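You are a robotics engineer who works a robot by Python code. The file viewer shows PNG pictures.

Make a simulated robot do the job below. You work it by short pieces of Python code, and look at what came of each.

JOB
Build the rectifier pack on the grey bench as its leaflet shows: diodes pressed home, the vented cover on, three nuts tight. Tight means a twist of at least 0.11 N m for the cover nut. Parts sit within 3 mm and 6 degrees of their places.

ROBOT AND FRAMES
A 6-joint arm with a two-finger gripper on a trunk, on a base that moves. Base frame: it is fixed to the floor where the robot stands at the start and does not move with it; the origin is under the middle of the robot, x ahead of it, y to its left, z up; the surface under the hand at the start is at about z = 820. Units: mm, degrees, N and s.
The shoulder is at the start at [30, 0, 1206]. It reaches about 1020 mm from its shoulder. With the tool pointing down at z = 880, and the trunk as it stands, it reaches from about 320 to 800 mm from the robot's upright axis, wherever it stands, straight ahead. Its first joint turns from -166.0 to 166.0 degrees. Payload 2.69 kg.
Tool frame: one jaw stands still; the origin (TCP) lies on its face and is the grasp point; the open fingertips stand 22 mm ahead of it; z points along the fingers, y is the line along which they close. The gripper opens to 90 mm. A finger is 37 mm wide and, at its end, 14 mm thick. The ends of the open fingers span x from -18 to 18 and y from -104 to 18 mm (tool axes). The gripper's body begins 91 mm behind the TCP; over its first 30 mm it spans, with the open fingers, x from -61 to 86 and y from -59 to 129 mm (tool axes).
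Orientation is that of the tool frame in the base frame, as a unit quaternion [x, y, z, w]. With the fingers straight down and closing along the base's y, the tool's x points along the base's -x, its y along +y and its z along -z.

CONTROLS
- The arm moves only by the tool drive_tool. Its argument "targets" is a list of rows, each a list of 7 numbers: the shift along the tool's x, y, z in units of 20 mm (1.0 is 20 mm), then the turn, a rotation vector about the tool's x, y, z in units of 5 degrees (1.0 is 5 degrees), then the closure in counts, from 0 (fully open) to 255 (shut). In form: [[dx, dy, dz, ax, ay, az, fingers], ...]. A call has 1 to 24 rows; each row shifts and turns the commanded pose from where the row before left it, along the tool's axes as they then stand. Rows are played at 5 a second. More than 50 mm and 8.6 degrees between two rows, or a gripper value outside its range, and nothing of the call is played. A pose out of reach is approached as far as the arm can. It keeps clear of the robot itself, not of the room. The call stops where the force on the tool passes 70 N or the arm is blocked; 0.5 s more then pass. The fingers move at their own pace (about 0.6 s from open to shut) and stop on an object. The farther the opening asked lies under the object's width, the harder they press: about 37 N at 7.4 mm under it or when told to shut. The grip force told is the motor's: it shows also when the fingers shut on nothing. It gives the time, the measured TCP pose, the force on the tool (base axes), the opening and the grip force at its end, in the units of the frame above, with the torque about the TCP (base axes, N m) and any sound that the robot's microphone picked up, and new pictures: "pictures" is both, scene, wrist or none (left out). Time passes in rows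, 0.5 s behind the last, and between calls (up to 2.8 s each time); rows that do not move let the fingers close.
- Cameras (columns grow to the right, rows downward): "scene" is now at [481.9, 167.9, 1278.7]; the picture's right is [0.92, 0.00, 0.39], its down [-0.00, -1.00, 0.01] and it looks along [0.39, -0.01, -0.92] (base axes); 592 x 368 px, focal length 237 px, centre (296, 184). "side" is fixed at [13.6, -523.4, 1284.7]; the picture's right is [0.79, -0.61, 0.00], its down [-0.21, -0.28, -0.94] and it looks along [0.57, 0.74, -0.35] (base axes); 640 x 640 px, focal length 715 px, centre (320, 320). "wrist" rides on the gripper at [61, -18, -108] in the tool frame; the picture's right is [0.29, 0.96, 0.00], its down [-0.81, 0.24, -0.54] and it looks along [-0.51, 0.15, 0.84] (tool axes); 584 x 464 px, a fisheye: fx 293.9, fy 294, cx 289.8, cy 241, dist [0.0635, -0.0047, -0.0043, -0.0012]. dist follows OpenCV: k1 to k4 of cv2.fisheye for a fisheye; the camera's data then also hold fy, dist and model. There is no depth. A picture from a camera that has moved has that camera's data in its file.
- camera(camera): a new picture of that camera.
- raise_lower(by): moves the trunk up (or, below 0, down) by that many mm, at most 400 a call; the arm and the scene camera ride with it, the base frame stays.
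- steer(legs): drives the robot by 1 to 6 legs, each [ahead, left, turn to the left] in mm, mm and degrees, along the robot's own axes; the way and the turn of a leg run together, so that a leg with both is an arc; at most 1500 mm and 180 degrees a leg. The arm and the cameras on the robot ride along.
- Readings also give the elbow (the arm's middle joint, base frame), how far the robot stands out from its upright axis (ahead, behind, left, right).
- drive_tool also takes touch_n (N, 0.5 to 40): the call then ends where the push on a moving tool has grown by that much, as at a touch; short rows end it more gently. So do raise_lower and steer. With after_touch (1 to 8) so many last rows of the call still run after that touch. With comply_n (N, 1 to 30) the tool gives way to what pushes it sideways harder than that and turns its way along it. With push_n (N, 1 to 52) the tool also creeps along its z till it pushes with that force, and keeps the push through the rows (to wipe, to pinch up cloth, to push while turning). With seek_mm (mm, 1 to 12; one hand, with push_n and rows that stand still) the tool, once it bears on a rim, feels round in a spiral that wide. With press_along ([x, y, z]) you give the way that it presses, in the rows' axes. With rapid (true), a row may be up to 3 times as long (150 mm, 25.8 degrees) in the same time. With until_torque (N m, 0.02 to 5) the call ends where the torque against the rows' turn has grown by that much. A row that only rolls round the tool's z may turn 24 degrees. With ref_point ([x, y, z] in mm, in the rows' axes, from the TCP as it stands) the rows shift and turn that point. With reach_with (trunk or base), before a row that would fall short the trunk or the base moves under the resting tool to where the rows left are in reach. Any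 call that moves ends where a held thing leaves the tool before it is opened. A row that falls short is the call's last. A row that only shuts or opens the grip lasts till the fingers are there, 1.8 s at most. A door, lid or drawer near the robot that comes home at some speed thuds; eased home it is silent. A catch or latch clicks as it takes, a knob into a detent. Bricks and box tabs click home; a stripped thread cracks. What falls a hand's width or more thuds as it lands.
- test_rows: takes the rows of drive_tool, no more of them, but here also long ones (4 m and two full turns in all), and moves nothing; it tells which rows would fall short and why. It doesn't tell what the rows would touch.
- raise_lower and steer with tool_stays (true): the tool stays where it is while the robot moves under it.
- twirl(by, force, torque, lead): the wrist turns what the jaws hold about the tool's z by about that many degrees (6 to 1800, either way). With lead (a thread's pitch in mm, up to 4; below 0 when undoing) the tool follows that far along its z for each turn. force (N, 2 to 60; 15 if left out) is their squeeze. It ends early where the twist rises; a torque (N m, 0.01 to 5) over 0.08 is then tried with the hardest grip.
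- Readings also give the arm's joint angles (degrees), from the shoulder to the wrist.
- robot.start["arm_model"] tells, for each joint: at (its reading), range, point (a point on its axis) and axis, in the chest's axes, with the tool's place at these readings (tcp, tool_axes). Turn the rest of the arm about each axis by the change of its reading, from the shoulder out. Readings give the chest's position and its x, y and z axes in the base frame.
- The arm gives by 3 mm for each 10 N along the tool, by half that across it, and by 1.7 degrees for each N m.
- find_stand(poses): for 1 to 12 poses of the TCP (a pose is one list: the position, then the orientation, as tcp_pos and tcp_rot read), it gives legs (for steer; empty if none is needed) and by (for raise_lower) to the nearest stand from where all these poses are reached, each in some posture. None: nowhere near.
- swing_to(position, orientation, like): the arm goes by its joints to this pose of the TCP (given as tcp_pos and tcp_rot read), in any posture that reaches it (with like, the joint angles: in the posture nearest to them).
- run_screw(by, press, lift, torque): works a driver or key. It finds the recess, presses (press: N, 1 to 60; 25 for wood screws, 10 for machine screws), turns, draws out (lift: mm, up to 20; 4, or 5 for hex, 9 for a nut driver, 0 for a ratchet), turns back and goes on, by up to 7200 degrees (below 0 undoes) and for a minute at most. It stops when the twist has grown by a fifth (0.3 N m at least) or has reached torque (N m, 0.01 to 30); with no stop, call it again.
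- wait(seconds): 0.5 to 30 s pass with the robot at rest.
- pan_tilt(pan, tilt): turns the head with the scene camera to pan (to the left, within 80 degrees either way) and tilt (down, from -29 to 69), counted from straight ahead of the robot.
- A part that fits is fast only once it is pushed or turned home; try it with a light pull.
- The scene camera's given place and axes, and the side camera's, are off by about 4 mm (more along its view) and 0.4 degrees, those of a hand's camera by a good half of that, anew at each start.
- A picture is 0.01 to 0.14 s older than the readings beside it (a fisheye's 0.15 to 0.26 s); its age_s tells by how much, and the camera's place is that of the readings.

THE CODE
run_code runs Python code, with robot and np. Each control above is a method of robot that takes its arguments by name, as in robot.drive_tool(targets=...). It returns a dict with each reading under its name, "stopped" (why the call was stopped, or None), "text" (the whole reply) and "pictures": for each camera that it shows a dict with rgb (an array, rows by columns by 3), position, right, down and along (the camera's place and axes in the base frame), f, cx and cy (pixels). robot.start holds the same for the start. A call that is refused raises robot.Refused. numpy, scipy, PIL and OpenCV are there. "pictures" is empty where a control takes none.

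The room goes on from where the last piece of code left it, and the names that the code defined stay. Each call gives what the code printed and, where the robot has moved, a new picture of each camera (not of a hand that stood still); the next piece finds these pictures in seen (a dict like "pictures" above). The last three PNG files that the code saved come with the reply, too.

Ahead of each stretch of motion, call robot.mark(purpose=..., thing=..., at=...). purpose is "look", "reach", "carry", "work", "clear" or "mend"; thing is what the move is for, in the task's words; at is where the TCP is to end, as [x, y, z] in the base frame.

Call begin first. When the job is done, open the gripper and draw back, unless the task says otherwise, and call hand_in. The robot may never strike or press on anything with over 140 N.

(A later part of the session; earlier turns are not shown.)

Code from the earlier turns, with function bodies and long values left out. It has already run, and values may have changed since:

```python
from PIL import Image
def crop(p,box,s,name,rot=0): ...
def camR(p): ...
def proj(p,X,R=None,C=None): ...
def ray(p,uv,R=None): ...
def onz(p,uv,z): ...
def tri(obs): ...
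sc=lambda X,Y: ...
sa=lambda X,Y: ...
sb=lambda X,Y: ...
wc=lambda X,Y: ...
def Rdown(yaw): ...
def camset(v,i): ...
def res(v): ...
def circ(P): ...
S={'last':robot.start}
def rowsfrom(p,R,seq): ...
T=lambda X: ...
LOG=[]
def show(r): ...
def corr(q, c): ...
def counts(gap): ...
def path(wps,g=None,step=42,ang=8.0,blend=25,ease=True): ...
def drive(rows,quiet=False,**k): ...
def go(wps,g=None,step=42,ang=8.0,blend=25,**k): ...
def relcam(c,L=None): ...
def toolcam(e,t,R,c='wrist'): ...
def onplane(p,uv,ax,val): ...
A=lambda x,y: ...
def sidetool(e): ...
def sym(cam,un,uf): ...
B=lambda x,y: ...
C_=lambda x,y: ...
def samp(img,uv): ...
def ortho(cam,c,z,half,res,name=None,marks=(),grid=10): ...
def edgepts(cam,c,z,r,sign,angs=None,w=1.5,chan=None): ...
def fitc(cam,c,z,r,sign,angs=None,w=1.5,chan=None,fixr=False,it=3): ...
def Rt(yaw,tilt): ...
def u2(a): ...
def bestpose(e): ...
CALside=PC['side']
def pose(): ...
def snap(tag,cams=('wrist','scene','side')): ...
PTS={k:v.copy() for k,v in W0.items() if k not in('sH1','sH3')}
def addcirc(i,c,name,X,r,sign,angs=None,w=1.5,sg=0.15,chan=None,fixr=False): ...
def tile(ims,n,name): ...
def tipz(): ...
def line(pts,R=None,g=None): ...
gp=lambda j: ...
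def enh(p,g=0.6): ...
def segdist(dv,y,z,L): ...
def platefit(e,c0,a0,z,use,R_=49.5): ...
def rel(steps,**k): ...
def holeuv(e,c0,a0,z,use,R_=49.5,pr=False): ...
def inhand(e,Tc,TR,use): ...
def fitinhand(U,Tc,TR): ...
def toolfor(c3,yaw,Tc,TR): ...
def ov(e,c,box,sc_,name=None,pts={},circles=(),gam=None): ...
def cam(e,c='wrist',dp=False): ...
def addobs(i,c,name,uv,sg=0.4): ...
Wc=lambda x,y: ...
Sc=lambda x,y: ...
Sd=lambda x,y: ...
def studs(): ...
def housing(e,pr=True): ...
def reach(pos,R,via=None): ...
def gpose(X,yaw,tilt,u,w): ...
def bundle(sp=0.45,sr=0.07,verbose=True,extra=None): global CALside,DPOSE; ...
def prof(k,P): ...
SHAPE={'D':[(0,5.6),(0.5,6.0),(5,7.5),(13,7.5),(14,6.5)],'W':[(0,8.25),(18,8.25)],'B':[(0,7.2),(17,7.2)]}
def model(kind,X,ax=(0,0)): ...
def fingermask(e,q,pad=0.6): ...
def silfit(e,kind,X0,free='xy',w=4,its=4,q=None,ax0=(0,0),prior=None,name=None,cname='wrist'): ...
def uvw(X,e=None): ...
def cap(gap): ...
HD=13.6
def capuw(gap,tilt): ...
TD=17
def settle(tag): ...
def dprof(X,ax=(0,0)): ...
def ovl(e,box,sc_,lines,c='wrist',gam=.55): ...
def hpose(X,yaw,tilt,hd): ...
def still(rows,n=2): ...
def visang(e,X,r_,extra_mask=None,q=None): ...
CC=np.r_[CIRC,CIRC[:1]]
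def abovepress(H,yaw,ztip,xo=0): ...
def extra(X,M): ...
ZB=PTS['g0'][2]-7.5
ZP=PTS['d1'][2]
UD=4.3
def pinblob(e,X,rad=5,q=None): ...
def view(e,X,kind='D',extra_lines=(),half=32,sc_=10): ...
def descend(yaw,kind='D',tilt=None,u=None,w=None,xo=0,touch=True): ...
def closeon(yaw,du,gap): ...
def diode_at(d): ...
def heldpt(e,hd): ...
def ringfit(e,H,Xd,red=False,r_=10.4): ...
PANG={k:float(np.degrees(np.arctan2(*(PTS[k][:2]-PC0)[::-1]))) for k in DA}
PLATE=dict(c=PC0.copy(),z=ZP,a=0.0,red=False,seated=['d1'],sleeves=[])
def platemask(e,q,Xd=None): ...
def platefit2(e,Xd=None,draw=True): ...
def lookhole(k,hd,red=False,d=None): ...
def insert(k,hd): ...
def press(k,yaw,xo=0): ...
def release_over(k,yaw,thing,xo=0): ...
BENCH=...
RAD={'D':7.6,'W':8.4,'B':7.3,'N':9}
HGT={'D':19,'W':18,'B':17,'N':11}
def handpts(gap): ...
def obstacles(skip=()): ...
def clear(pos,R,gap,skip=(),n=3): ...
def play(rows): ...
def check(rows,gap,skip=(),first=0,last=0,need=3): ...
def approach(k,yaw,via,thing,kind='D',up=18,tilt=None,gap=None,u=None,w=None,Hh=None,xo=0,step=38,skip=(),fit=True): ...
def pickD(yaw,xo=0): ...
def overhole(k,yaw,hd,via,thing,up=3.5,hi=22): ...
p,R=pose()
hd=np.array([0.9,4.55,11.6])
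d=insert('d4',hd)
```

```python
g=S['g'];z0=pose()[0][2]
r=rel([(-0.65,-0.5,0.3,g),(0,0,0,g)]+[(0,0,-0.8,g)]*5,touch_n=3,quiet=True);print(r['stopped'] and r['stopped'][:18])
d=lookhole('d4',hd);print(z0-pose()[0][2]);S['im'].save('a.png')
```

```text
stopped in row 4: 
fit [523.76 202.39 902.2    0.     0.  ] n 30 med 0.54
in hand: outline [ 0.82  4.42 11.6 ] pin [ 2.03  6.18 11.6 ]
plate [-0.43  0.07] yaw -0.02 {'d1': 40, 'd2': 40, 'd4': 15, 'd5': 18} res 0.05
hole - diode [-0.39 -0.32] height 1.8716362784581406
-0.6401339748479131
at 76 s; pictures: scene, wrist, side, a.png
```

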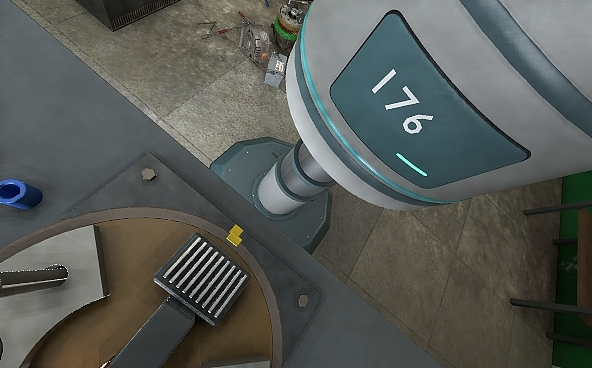

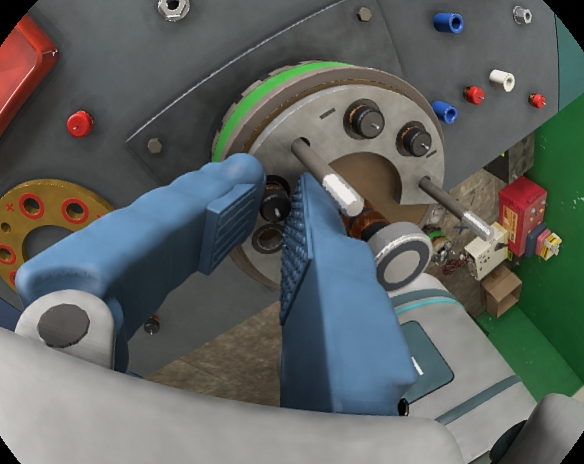

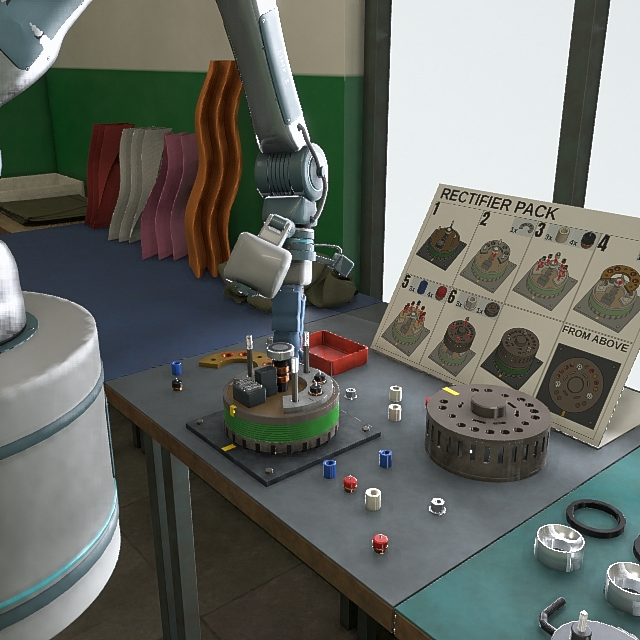

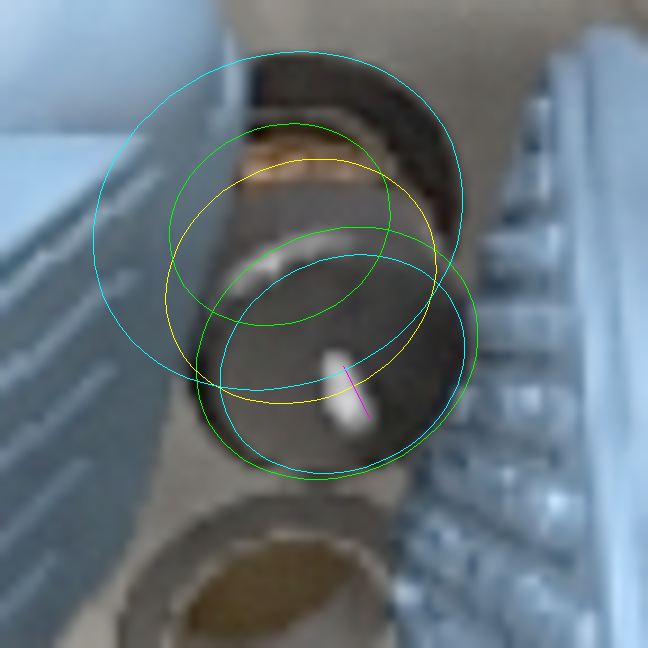

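```python
d=release_over('d4',135,'black diode')
```

```text
plate [0.44 1.02] yaw 0.02 {'d1': 39, 'd2': 40, 'd4': 27, 'd5': 19} res 0.1
hole in hand frame [-0.93 -0.9  47.25]
at 79 s; pictures: scene, wrist, side, a.png
```

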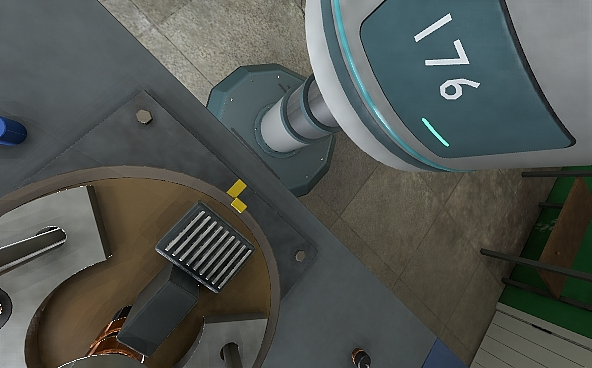

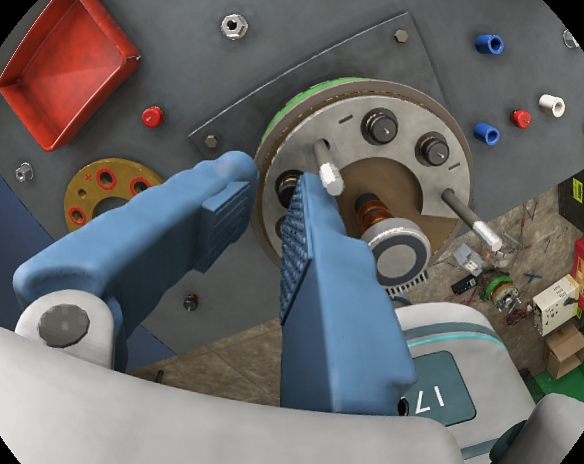

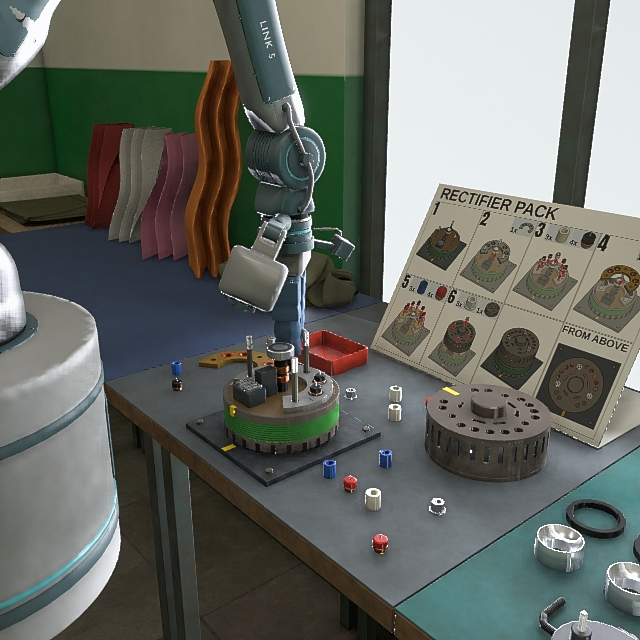

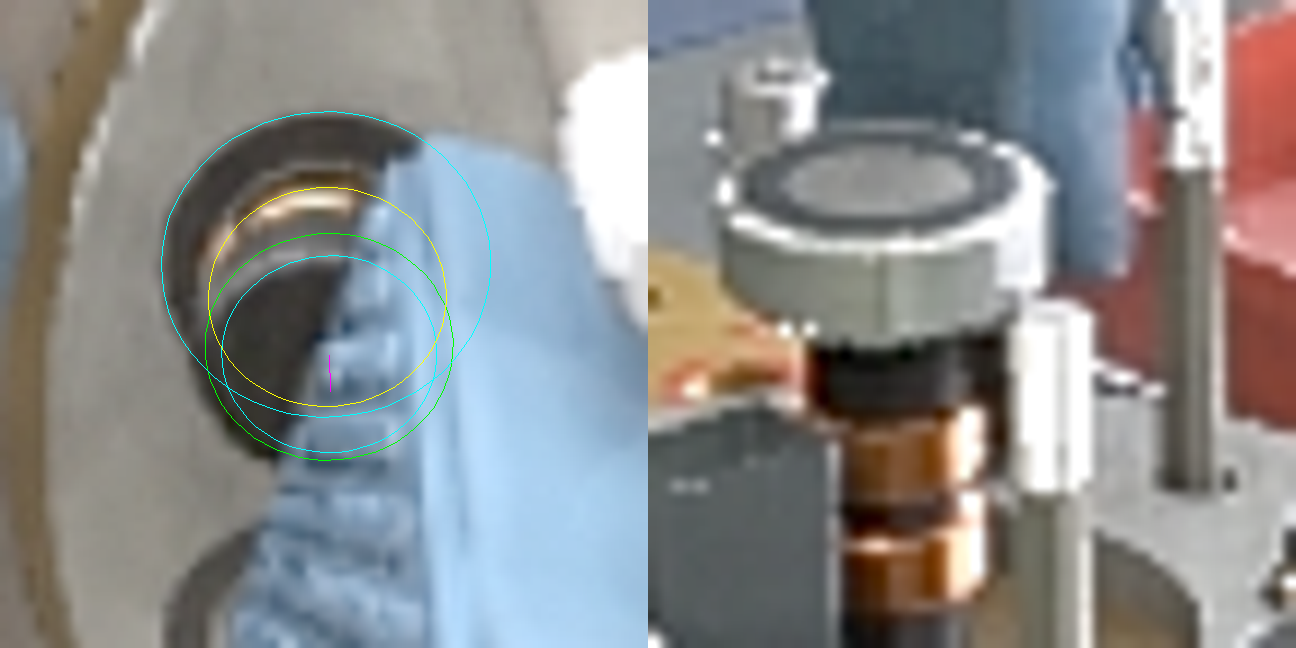

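```python
S['H']=S['H']+0.8*u2(45)
d=press('d4',135);view(d,S['H']-0.8*u2(45)+[0,0,8.6],half=36,sc_=9).save('a.png')
```

```text
['heard: snap'] stopped in row 13: TCP over plate 39.14163609631794 (first diode 38.8)
at 82 s; pictures: scene, wrist, side, a.png
```

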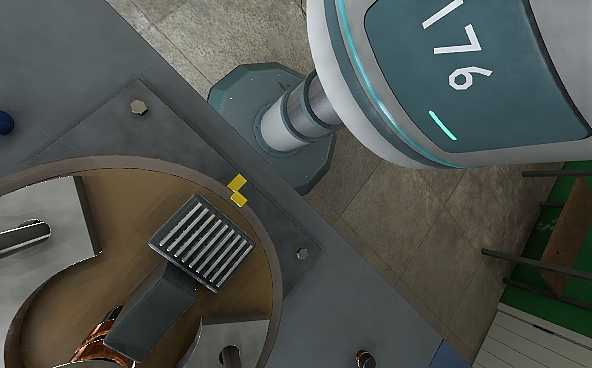

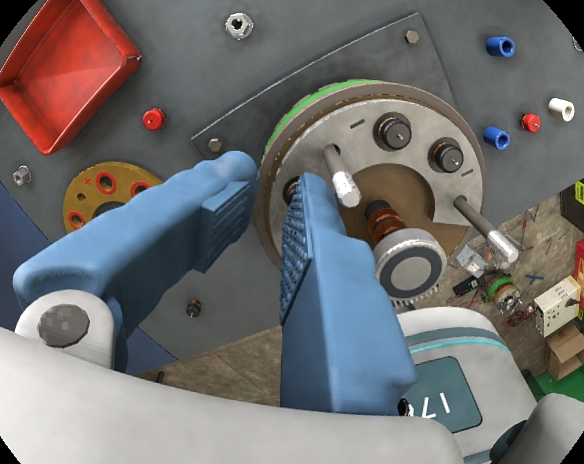

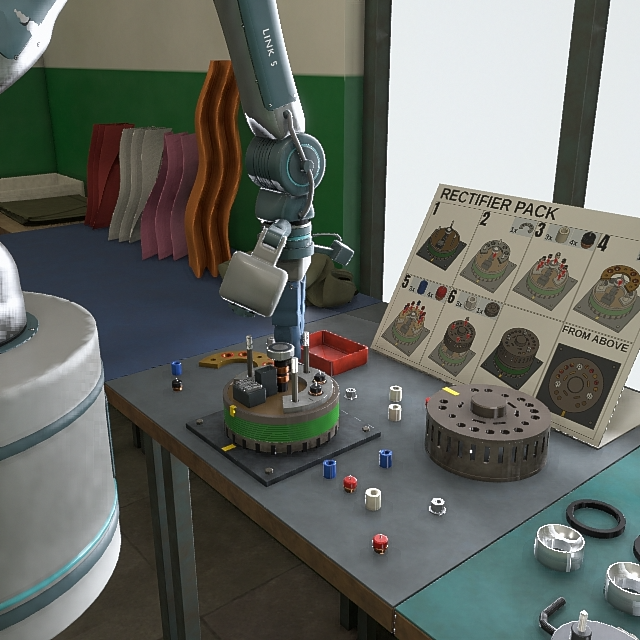

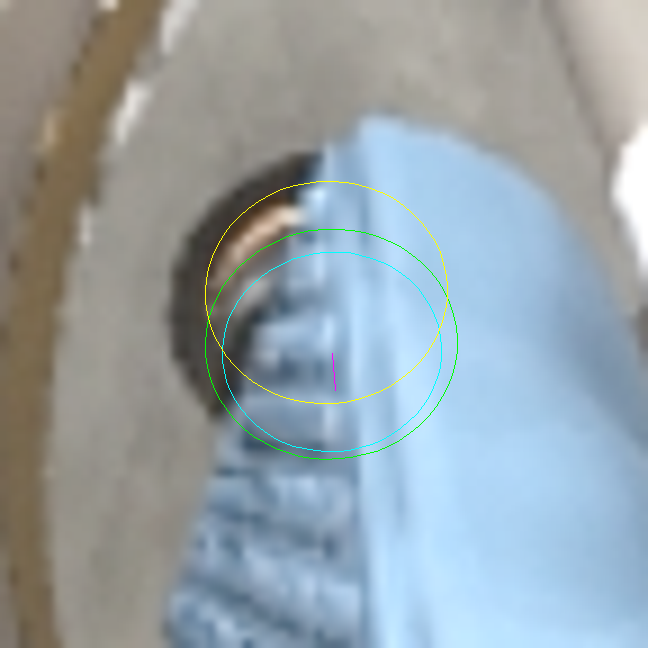

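```python
PLATE['seated']=['d1','d2','d4']
GC=circ([PTS[k] for k in('gH1','gH2','gH3')])[0];print(GC)
TR_=np.array([onz(cam(LOG[0],'scene'),sc(*u),ZB+25)[:2] for u in[(338,308),(550,298),(556,457),(328,465)]]);print(TR_)
S['more']={'gold':(GC,66,ZB,ZB+7.5)}
for j,(a,b_) in enumerate([(a,b_) for a in np.linspace(.15,.85,4) for b_ in np.linspace(.2,.8,3)]):
    S['more'][f'tray{j}']=((TR_[0]*(1-a)+TR_[1]*a)*(1-b_)+(TR_[3]*(1-a)+TR_[2]*a)*b_,24,ZB,ZB+30)
for k in PLATE['seated']:S['more'][k]=(PTS[k][:2],7.6,ZP,ZP+8.6)
p,R=pose()
d=approach('K4',160,[(p+[4,5,30],R),((500,290,945),Rt(150,10))],'black diode');S['im'].save('a.png');print(S['last']['joint angles'])
```

```text
[544.23 371.07]
[[723.59 374.5 ]
 [729.88 264.24]
 [640.7  254.72]
 [636.44 365.42]]
rows 10 least clearance (6.0, 'SF', 0) every row is in reach
fit [437.98 367.82 830.88   0.     0.  ] n 46 med 0.23
offset from plan [-1.59 -0.86  0.51]
[-32.7, 46.4, 0.0, 127.0, -27.0, 22.5, -100.7]
at 84 s; pictures: scene, wrist, side, a.png
```

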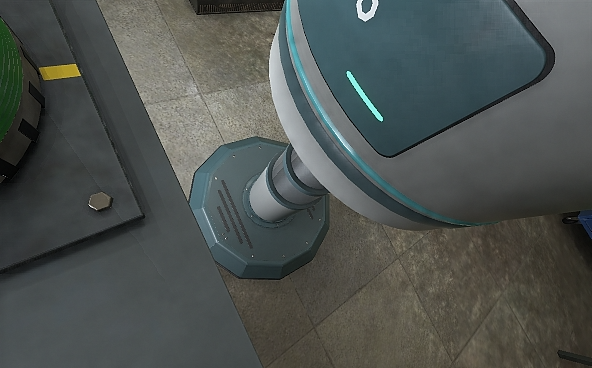

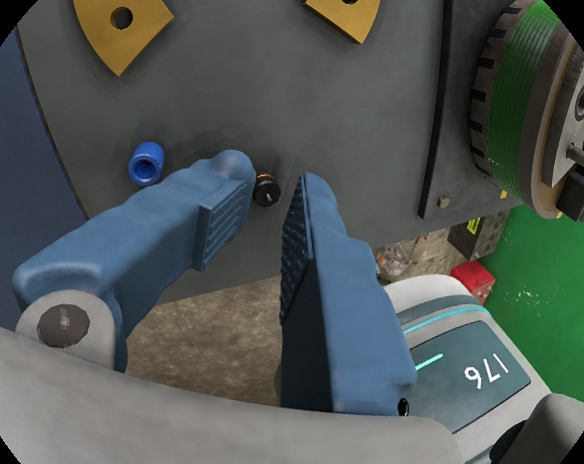

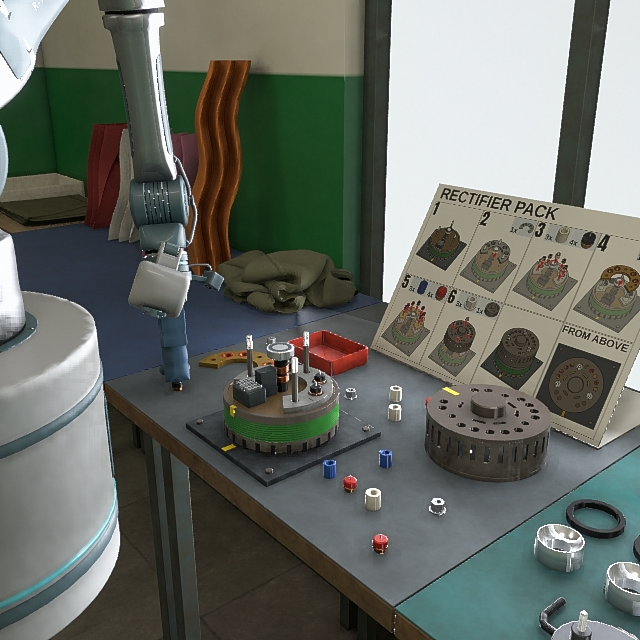

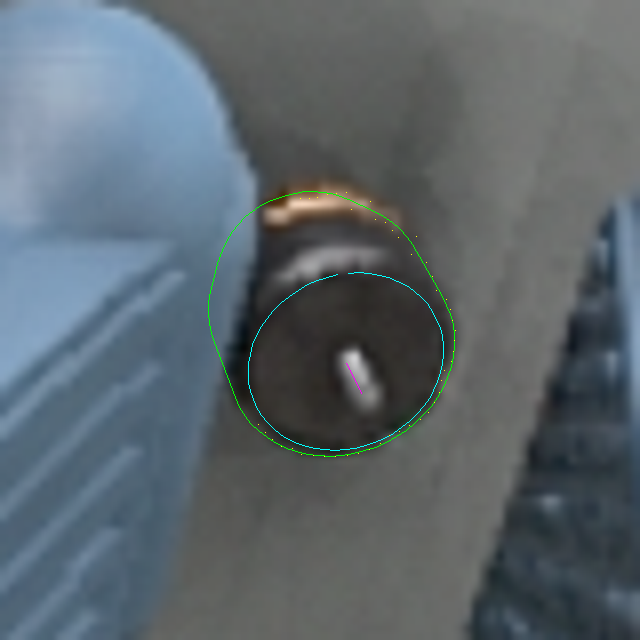

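```python
d,hd=pickD(160);print(hd)
```

```text
stopped in row 8: th [0.2, 0.6, -0.2] [0.01, -0.03, -0.01] dz -0.4805343870482375
fit [437.45 368.39 830.88   0.     0.  ] n 49 med 0.45
before closing [ 0.31  4.75 11.47]
gap 14.3 grip 14.4 [0.0, 0.4, 0.3] None
fit [438.02 368.13 830.87   0.     0.  ] n 29 med 0.32
in hand [ 1.24  4.72 11.6 ]
[ 0.77  4.64 11.6 ]
at 88 s; pictures: scene, wrist, side, a.png
```

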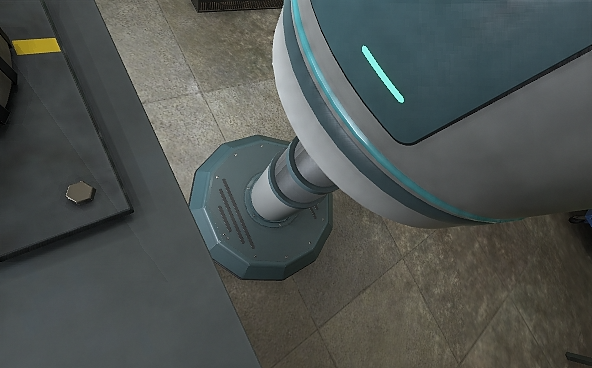

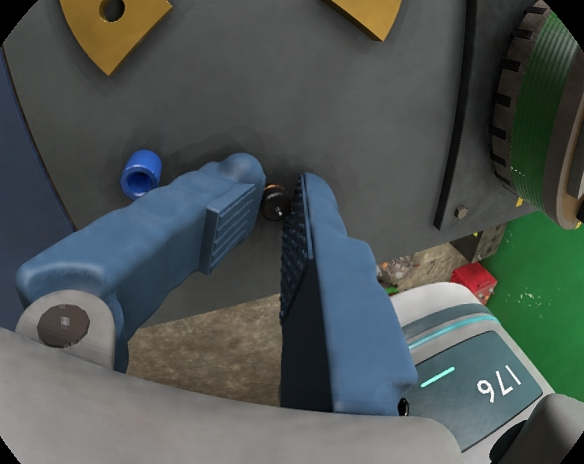

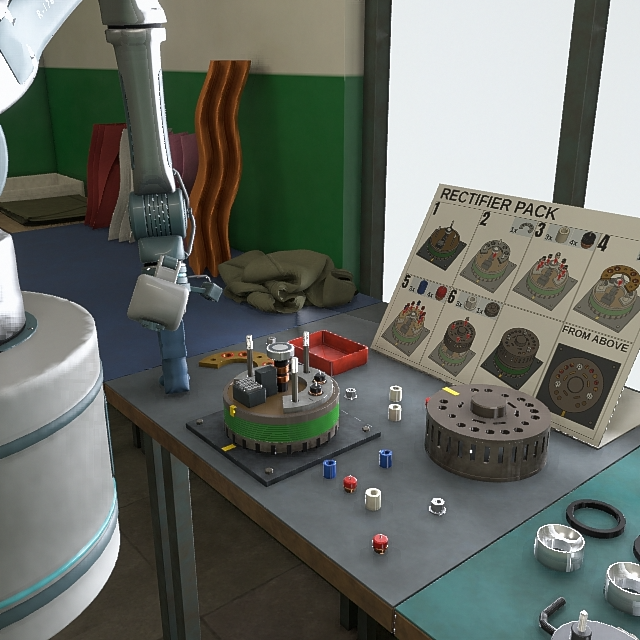

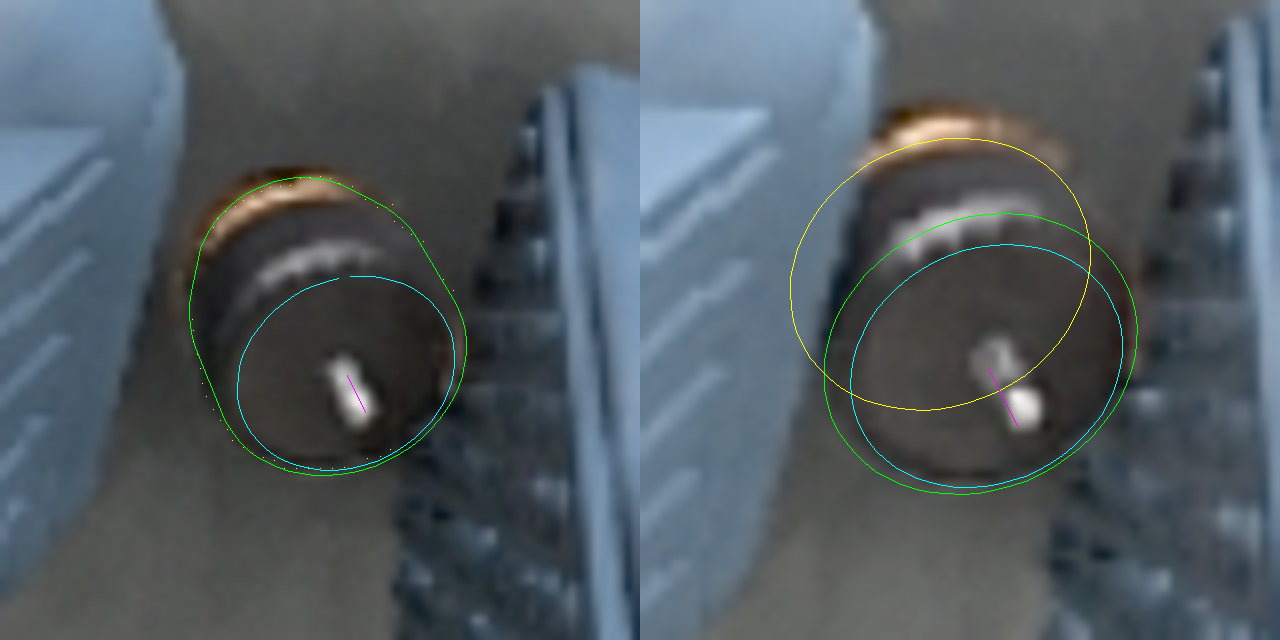

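```python
del BENCH['K4'];hd=np.array([1.6,4.55,11.6]);p,R=pose()
d=overhole('d5',165,hd,lambda pg,Rg:[(p+[2,-3,55],R),(pg+55*u2(80)+[0,0,30],Rg)],'black diode',hi=24);S['im'].save('a.png')
```

```text
rows 11 least clearance (2.7, 'SL', 7) every row is in reach
None 14.3 [-9.8, 37.8, 0.0, 130.1, -39.8, 24.4, -117.5]
fit [499.45 214.09 904.26   0.     0.  ] n 33 med 0.2
in hand: outline [ 1.37  4.51 11.6 ] pin [ 2.2   5.09 11.6 ]
plate [-1.34 -0.51] yaw 0.19 {'d1': 19, 'd2': 19, 'd4': 42, 'd5': 12} res 0.14
hole - diode [-1.34  0.9 ] height 3.930400759513418
at 90 s; pictures: scene, wrist, side, a.png
```

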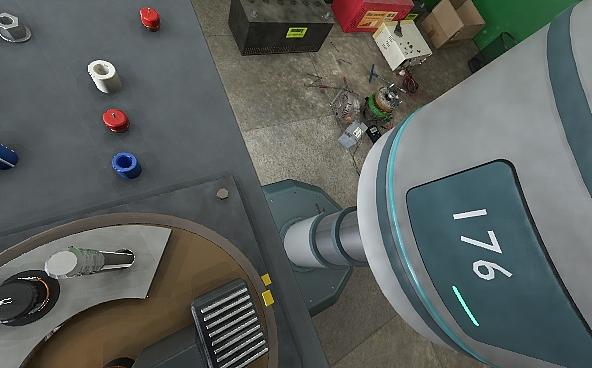

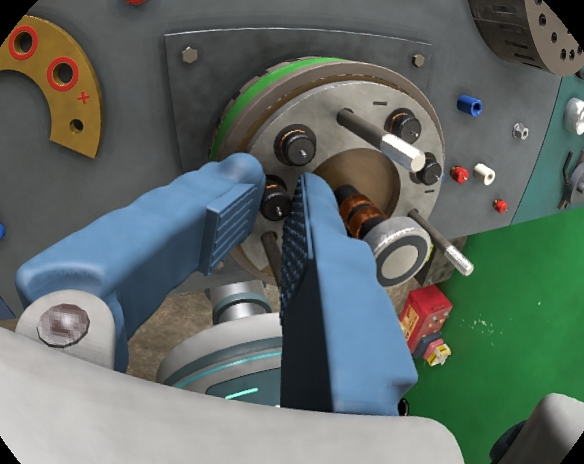

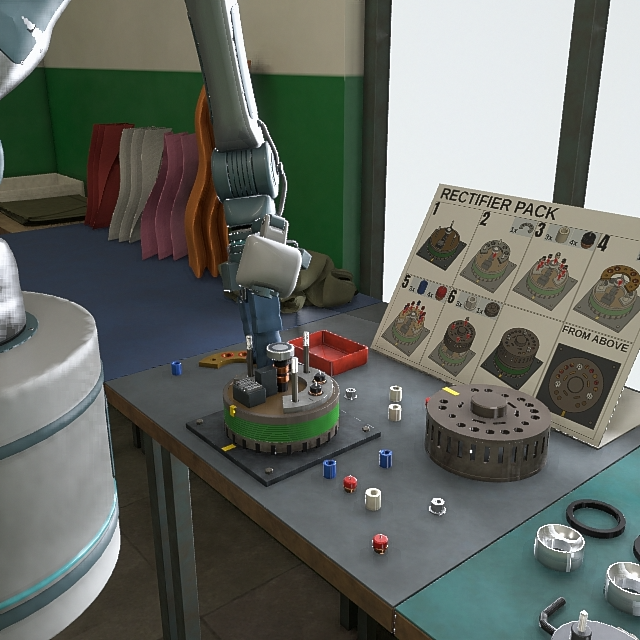

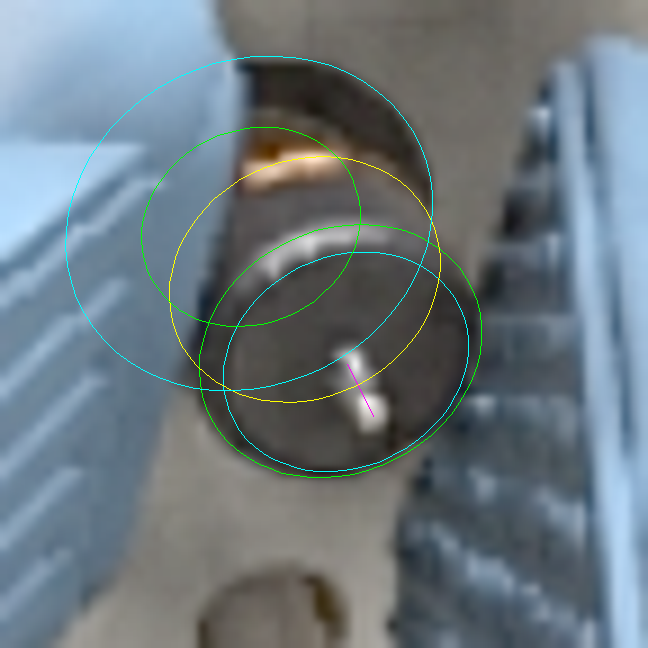

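```python
d=insert('d5',hd);S['im'].save('a.png')
```

```text
stopped in row 5:  [1.0, 0.5, -0.5] 14.1
fit [499.09 215.74 901.17   0.     0.  ] n 31 med 0.2
in hand: outline [ 1.48  4.47 11.6 ] pin [ 2.59  5.47 11.6 ]
plate [-0.45  0.68] yaw 0.06 {'d1': 15, 'd2': 22, 'd4': 40, 'd5': 15} res 0.05
hole - diode [0.06 0.38] height 0.8391925509106386
went down 3.0912082086027795
at 92 s; pictures: scene, wrist, side, a.png
```

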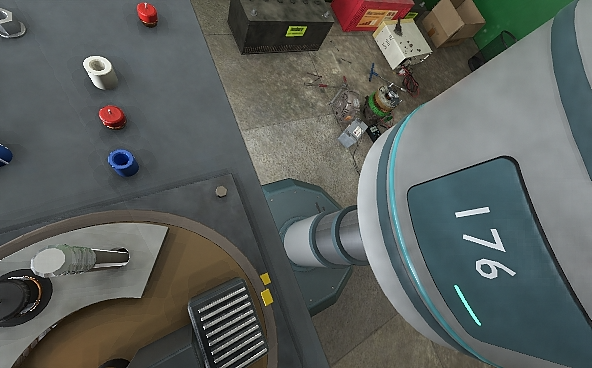

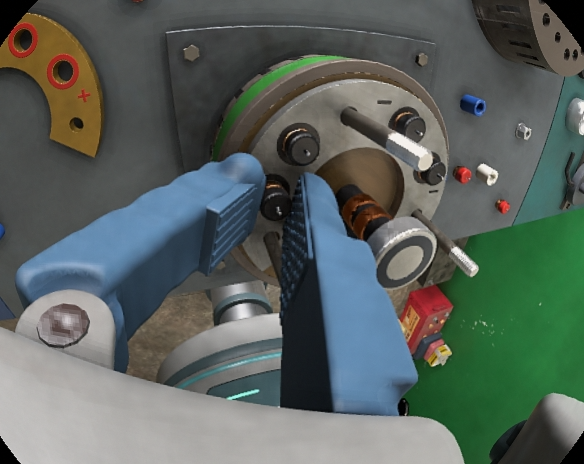

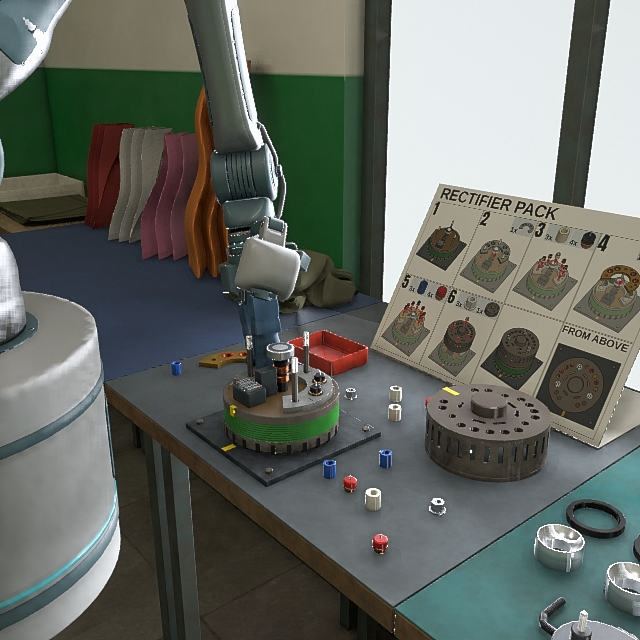

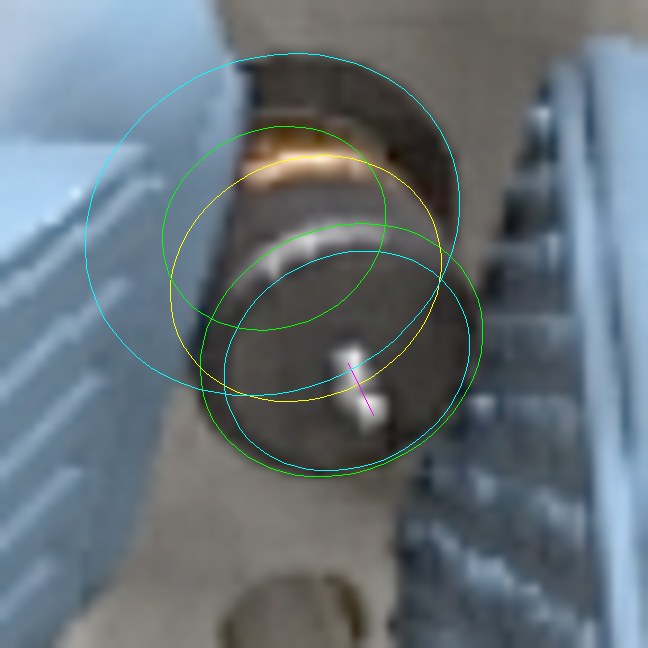

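```python
def release_over(k,yaw,thing,xo=0):
    g=counts(17.5);H=S['H'];p,R=pose();pg,Rg=abovepress(H+2*u2(yaw-90),yaw,H[2]+HD+8.5,xo);p2=p+[0,0,23]
    robot.mark(purpose='work',thing=thing,at=[float(x) for x in pg-[0,0,9]])
    rows=rowsfrom(p,R,[(p,R,g),(p,R,g),(p,R,g),(p+[0,0,11],R,g),(p2,R,g),(p2+(pg-p2)*.38,Rt(yaw,10.5),g),(p2+(pg-p2)*.76,Rt(yaw,4),g),(pg,Rg,g)])
    tx=robot.test_rows(targets=rows)['text'];assert tx.startswith('every'),tx
    r=drive(still(rows),quiet=True);d=snap('overPress'+k)
    H=platefit2(d,np.r_[H[:2],H[2]+HD])[k];S['H']=H;print('hole in hand frame',uvw(H),r['joint angles'],r['stopped'])
    u=proj(CALside,H+[0,0,8])[0].astype(int)
    tile([view(d,H+[0,0,HD],extra_lines=[H+10.4*CC],half=36,sc_=9),ov(d,'side',(u[0]-27,u[1]-30,u[0]+27,u[1]+24),12,gam=.7)],2,'a.png');return d
d=release_over('d5',165,'black diode')
```

```text
plate [-0.12  3.07] yaw -0.04 {'d1': 38, 'd2': 21, 'd4': 39, 'd5': 29} res 0.1
hole in hand frame [-0.1  -4.27 47.65] [-1.9, 32.4, 0.0, 133.8, -0.3, 13.9, -162.7] None
at 94 s; pictures: scene, wrist, side, a.png
```

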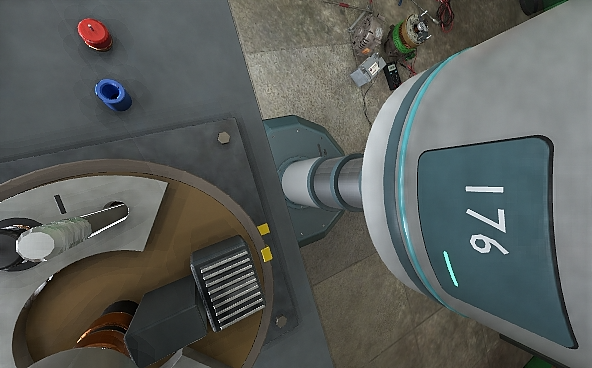

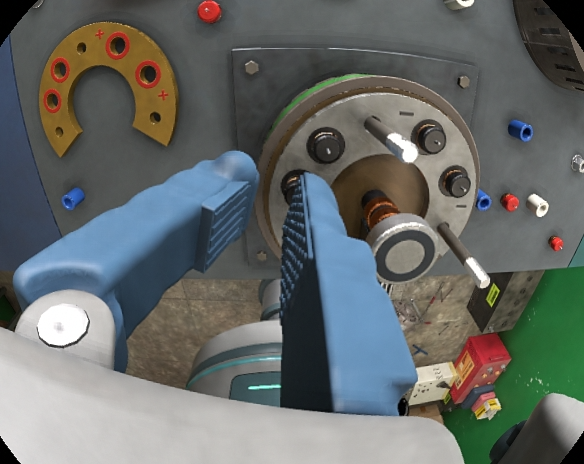

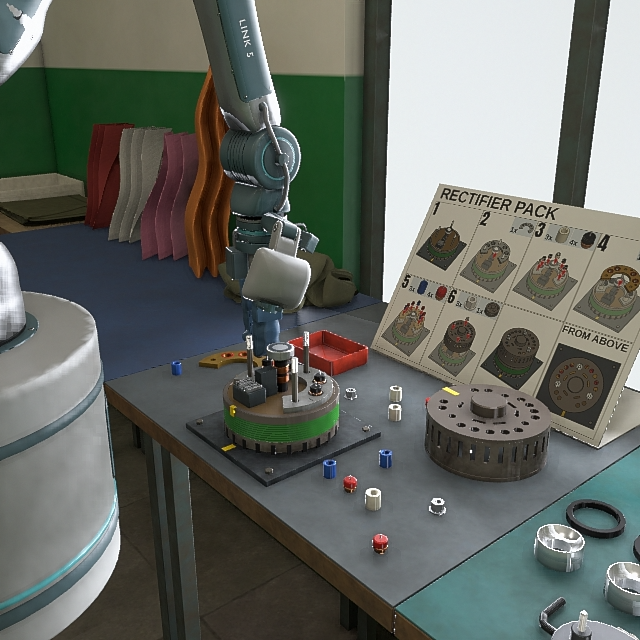

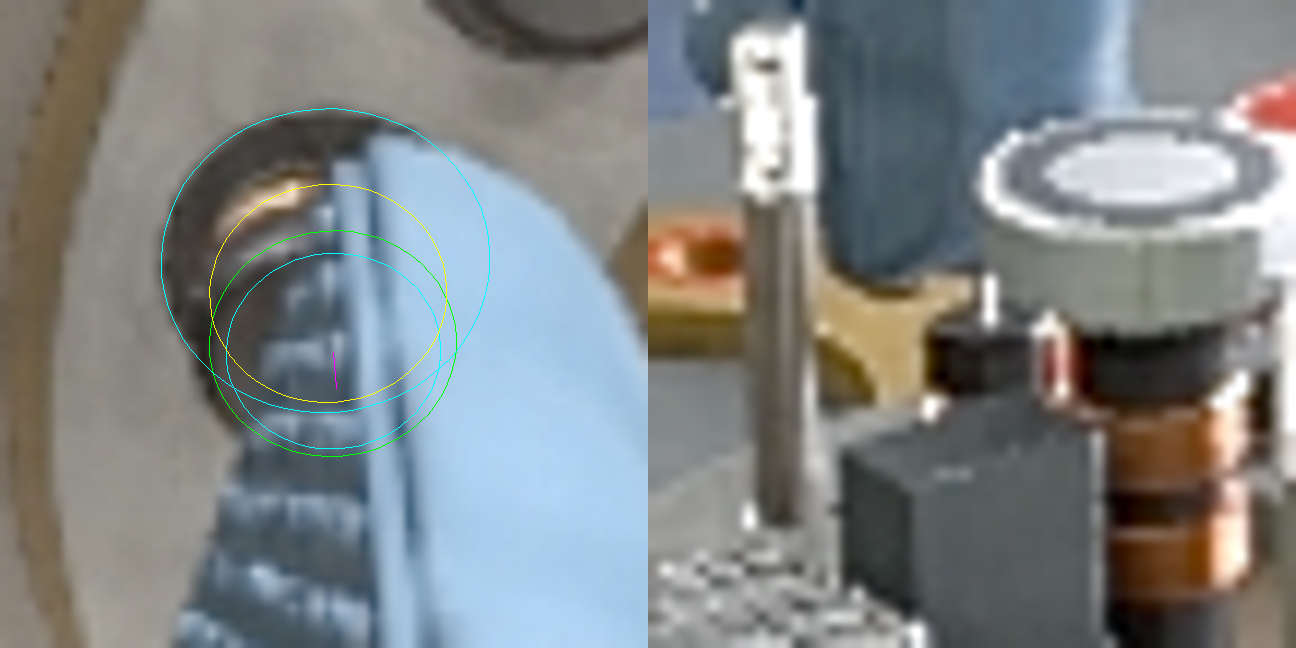

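```python
S['H']=S['H']+0.7*u2(75)
d=press('d5',165);ov(d,'wrist',(250,80,500,300),4.5,'a.png')
```

```text
['heard: snap'] stopped in row 13: TCP over plate 38.28467919730167 (first diode 38.8)
at 98 s; pictures: scene, wrist, side, a.png
```

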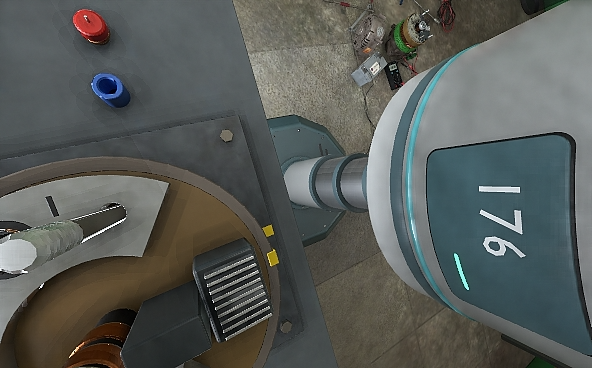

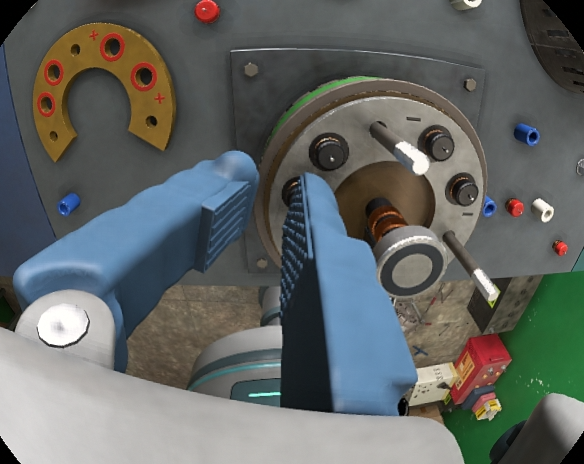

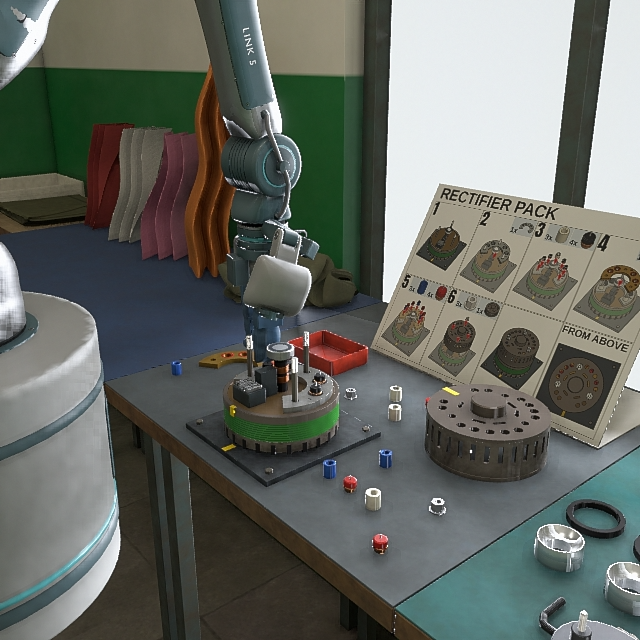

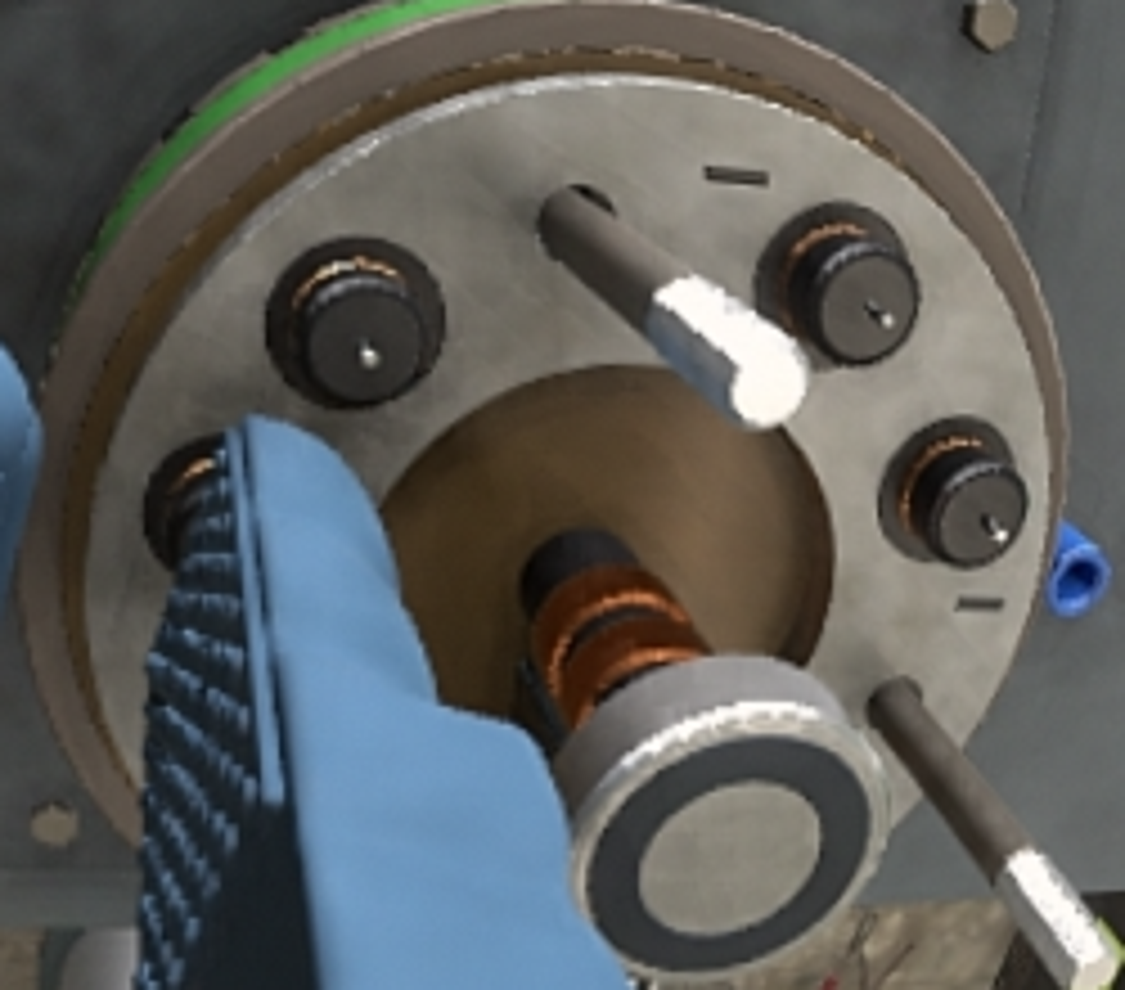

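```python
print(PLATE); print(BENCH); print(SHAPE); print(S.keys()); print(S['more'])
print(PTS)
print(pose())
```

```text
{'c': array([488.43, 166.75]), 'z': np.float64(886.7283381382022), 'a': 0.0, 'red': False, 'seated': ['d1', 'd2', 'd4'], 'sleeves': []}
{'R1': 'D', 'W1': 'W', 'R2': 'D', 'B1': 'B', 'B2': 'B', 'N1': 'N', 'W2': 'W', 'W3': 'W', 'N2': 'N', 'R3': 'D', 'R4': 'D', 'N3': 'N', 'B3': 'B'}
{'D': [(0, 5.6), (0.5, 6.0), (5, 7.3), (12.6, 7.3), (13.6, 6.3)], 'W': [(0, 8.25), (18, 8.25)], 'B': [(0, 7.2), (17, 7.2)]}
dict_keys(['last', 'g', 'im', 'v', 'H', 'Xd', 'gcache', 'E', 'more'])
{'gold': (array([544.23, 371.07]), 66, np.float64(817.2805343870482), np.float64(824.7805343870482)), 'tray0': (array([707.04, 356.13]), 24, np.float64(817.2805343870482), np.float64(847.2805343870482)), 'tray1': (array([680.81, 353.39]), 24, np.float64(817.2805343870482), np.float64(847.2805343870482)), 'tray2': (array([654.57, 350.65]), 24, np.float64(817.2805343870482), np.float64(847.2805343870482)), 'tray3': (array([708.42, 330.38]), 24, np.float64(817.2805343870482), np.float64(847.2805343870482)), 'tray4': (array([682.04, 327.61]), 24, np.float64(817.2805343870482), np.float64(847.2805343870482)), 'tray5': (array([655.66, 324.84]), 24, np.float64(817.2805343870482), np.float64(847.2805343870482)), 'tray6': (array([709.79, 304.64]), 24, np.float64(817.2805343870482), np.float64(847.2805343870482)), 'tray7': (array([683.27, 301.83]), 24, np.float64(817.2805343870482), np.float64(847.2805343870482)), 'tray8': (array([656.75, 299.03]), 24, np.float64(817.2805343870482), np.float64(847.2805343870482)), 'tray9': (array([711.16, 278.89]), 24, np.float64(817.2805343870482), np.float64(847.2805343870482)), 'tray10': (array([684.5 , 276.05]), 24, np.float64(817.2805343870482), np.float64(847.2805343870482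)), 'tray11': (array([657.84, 273.22]), 24, np.float64(817.2805343870482), np.float64(847.2805343870482)), 'd1': (array([508.8 , 121.14]), 7.6, np.float64(886.7283381382022), np.float64(895.3283381382022)), 'd2': (array([533.31, 144.92]), 7.6, np.float64(886.7283381382022), np.float64(895.3283381382022)), 'd4': (array([523.84, 202.  ]), 7.6, np.float64(886.7283381382022), np.float64(895.3283381382022))}
{'R1': array([428.31, -89.09, 830.17]), 'K1': array([422.18,  -2.3 , 830.18]), 'W1': array([472.69, -28.95, 834.36]), 'R2': array([472.66,  10.35, 830.18]), 'B1': array([472.95,  48.22, 833.93]), 'B2': array([540.96,  24.8 , 833.94]), 'N1': array([522.99, -77.88, 827.64]), 'W2': array([631.51, 104.73, 834.35]), 'W3': array([672.98, 145.72, 834.33]), 'N2': array([626.81, 191.75, 827.66]), 'R3': array([690.72,  94.42, 830.17]), 'K2': array([734.51, 164.33, 830.18]), 'K3': array([734.06, 117.11, 830.18]), 'R4': array([603.86, 276.39, 830.18]), 'N3': array([649.95, 431.31, 827.65]), 'B3': array([464.76, 421.1 , 833.95]), 'K4': array([438.44, 367.69, 830.18]), 'SL': array([472.09, 214.76, 942.65]), 'SR': array([475.29, 119.47, 942.71]), 'SF': array([536.92, 178.72, 942.73]), 'BR': array([488.23, 167.62, 938.28]), 'bolt1': array([413.53,  87.1 , 827.9 ]), 'bolt2': array([407.43, 242.91, 827.91]), 'bolt3': array([569.44,  92.71, 827.92]), 'knob': array([665.81, -24.48, 885.01]), 'gH1': array([528.58, 418.44, 824.79]), 'gH2': array([593.01, 381.56, 824.77]), 'gH3': array([530.53, 323.09, 824.79]), 'leafBL': array([765.33, 304.22, 821.95]), 'leafBR': array([ 774.97, -115.68,  822.61]), 'leafTL': array([ 915.34,  307.68, 1081.42]), 'cornBR': array([400.66,  73.35, 823.06]), 'cornBL': array([393.41, 255.61, 823.04]), 'cornFR': array([583.1 ,  79.98, 823.05]), 'gEnd_o': array([505.21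, 424.24, 824.79]), 'gEnd_i': array([524.76, 396.63, 824.8 ]), 'g0': array([789.64, 415.95, 824.78]), 'g1': array([792.12, 382.69, 824.78]), 'g2': array([815.88, 358.11, 824.78]), 'g3': array([849.  , 354.3 , 824.86]), 'g4': array([872.99, 367.66, 824.82]), 'g6': array([884.94, 419.28, 824.81]), 'g5': array([886.36, 391.8 , 824.74]), 'h0': array([43.43,  3.1 , 19.97]), 'h1': array([ 18.43, -18.71,  16.83]), 'h2': array([-15.74, -19.74,  16.68]), 'h3': array([-42.14,   0.41,  19.51]), 'h4': array([-50.08,  27.2 ,  21.76]), 'h5': array([-42.71,  52.82,  26.97]), 'h6': array([-22.52,  71.36,  29.52]), 'RIM': array([488.21, 167.56, 879.04]), 'd1': array([508.8 , 121.14, 886.73]), 'd2': array([533.31, 144.92, 886.72]), 'd4': array([523.84, 202.  , 886.7 ]), 'd5': array([499.71, 215.37, 886.7 ]), 'hTip': array([16.55,  0.37, 22.42]), 'hPa': array([ 15.68,   0.09, -41.92]), 'hPb': array([-15.62,  -0.07, -41.88])}
(array([501.92, 221.36, 925.01]), Rotation.from_matrix(array([[ 0.97, -0.26, -0.  ],
                            [-0.26, -0.97, -0.  ],
                            [-0.  ,  0.  , -1.  ]])))
at 98 s; pictures: none, as the robot has not moved
```

```python
print(RAD,HGT)
PLATE['seated']=['d1','d2','d4','d5']
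S['more']['d5']=(PTS['d5'][:2],7.6,ZP,ZP+8.6)
d=snap('ctx2')
Image.fromarray(cam(d,'side')['rgb']).save('a.png');Image.fromarray(cam(d,'scene')['rgb']).resize((1184,736),Image.BICUBIC).save('b.png');Image.fromarray(cam(d,'wrist')['rgb']).resize((1168,928),Image.BICUBIC).save('c.png')
```

```text
{'D': 7.6, 'W': 8.4, 'B': 7.3, 'N': 9} {'D': 19, 'W': 18, 'B': 17, 'N': 11}
at 98 s; pictures: a.png, b.png, c.png
```

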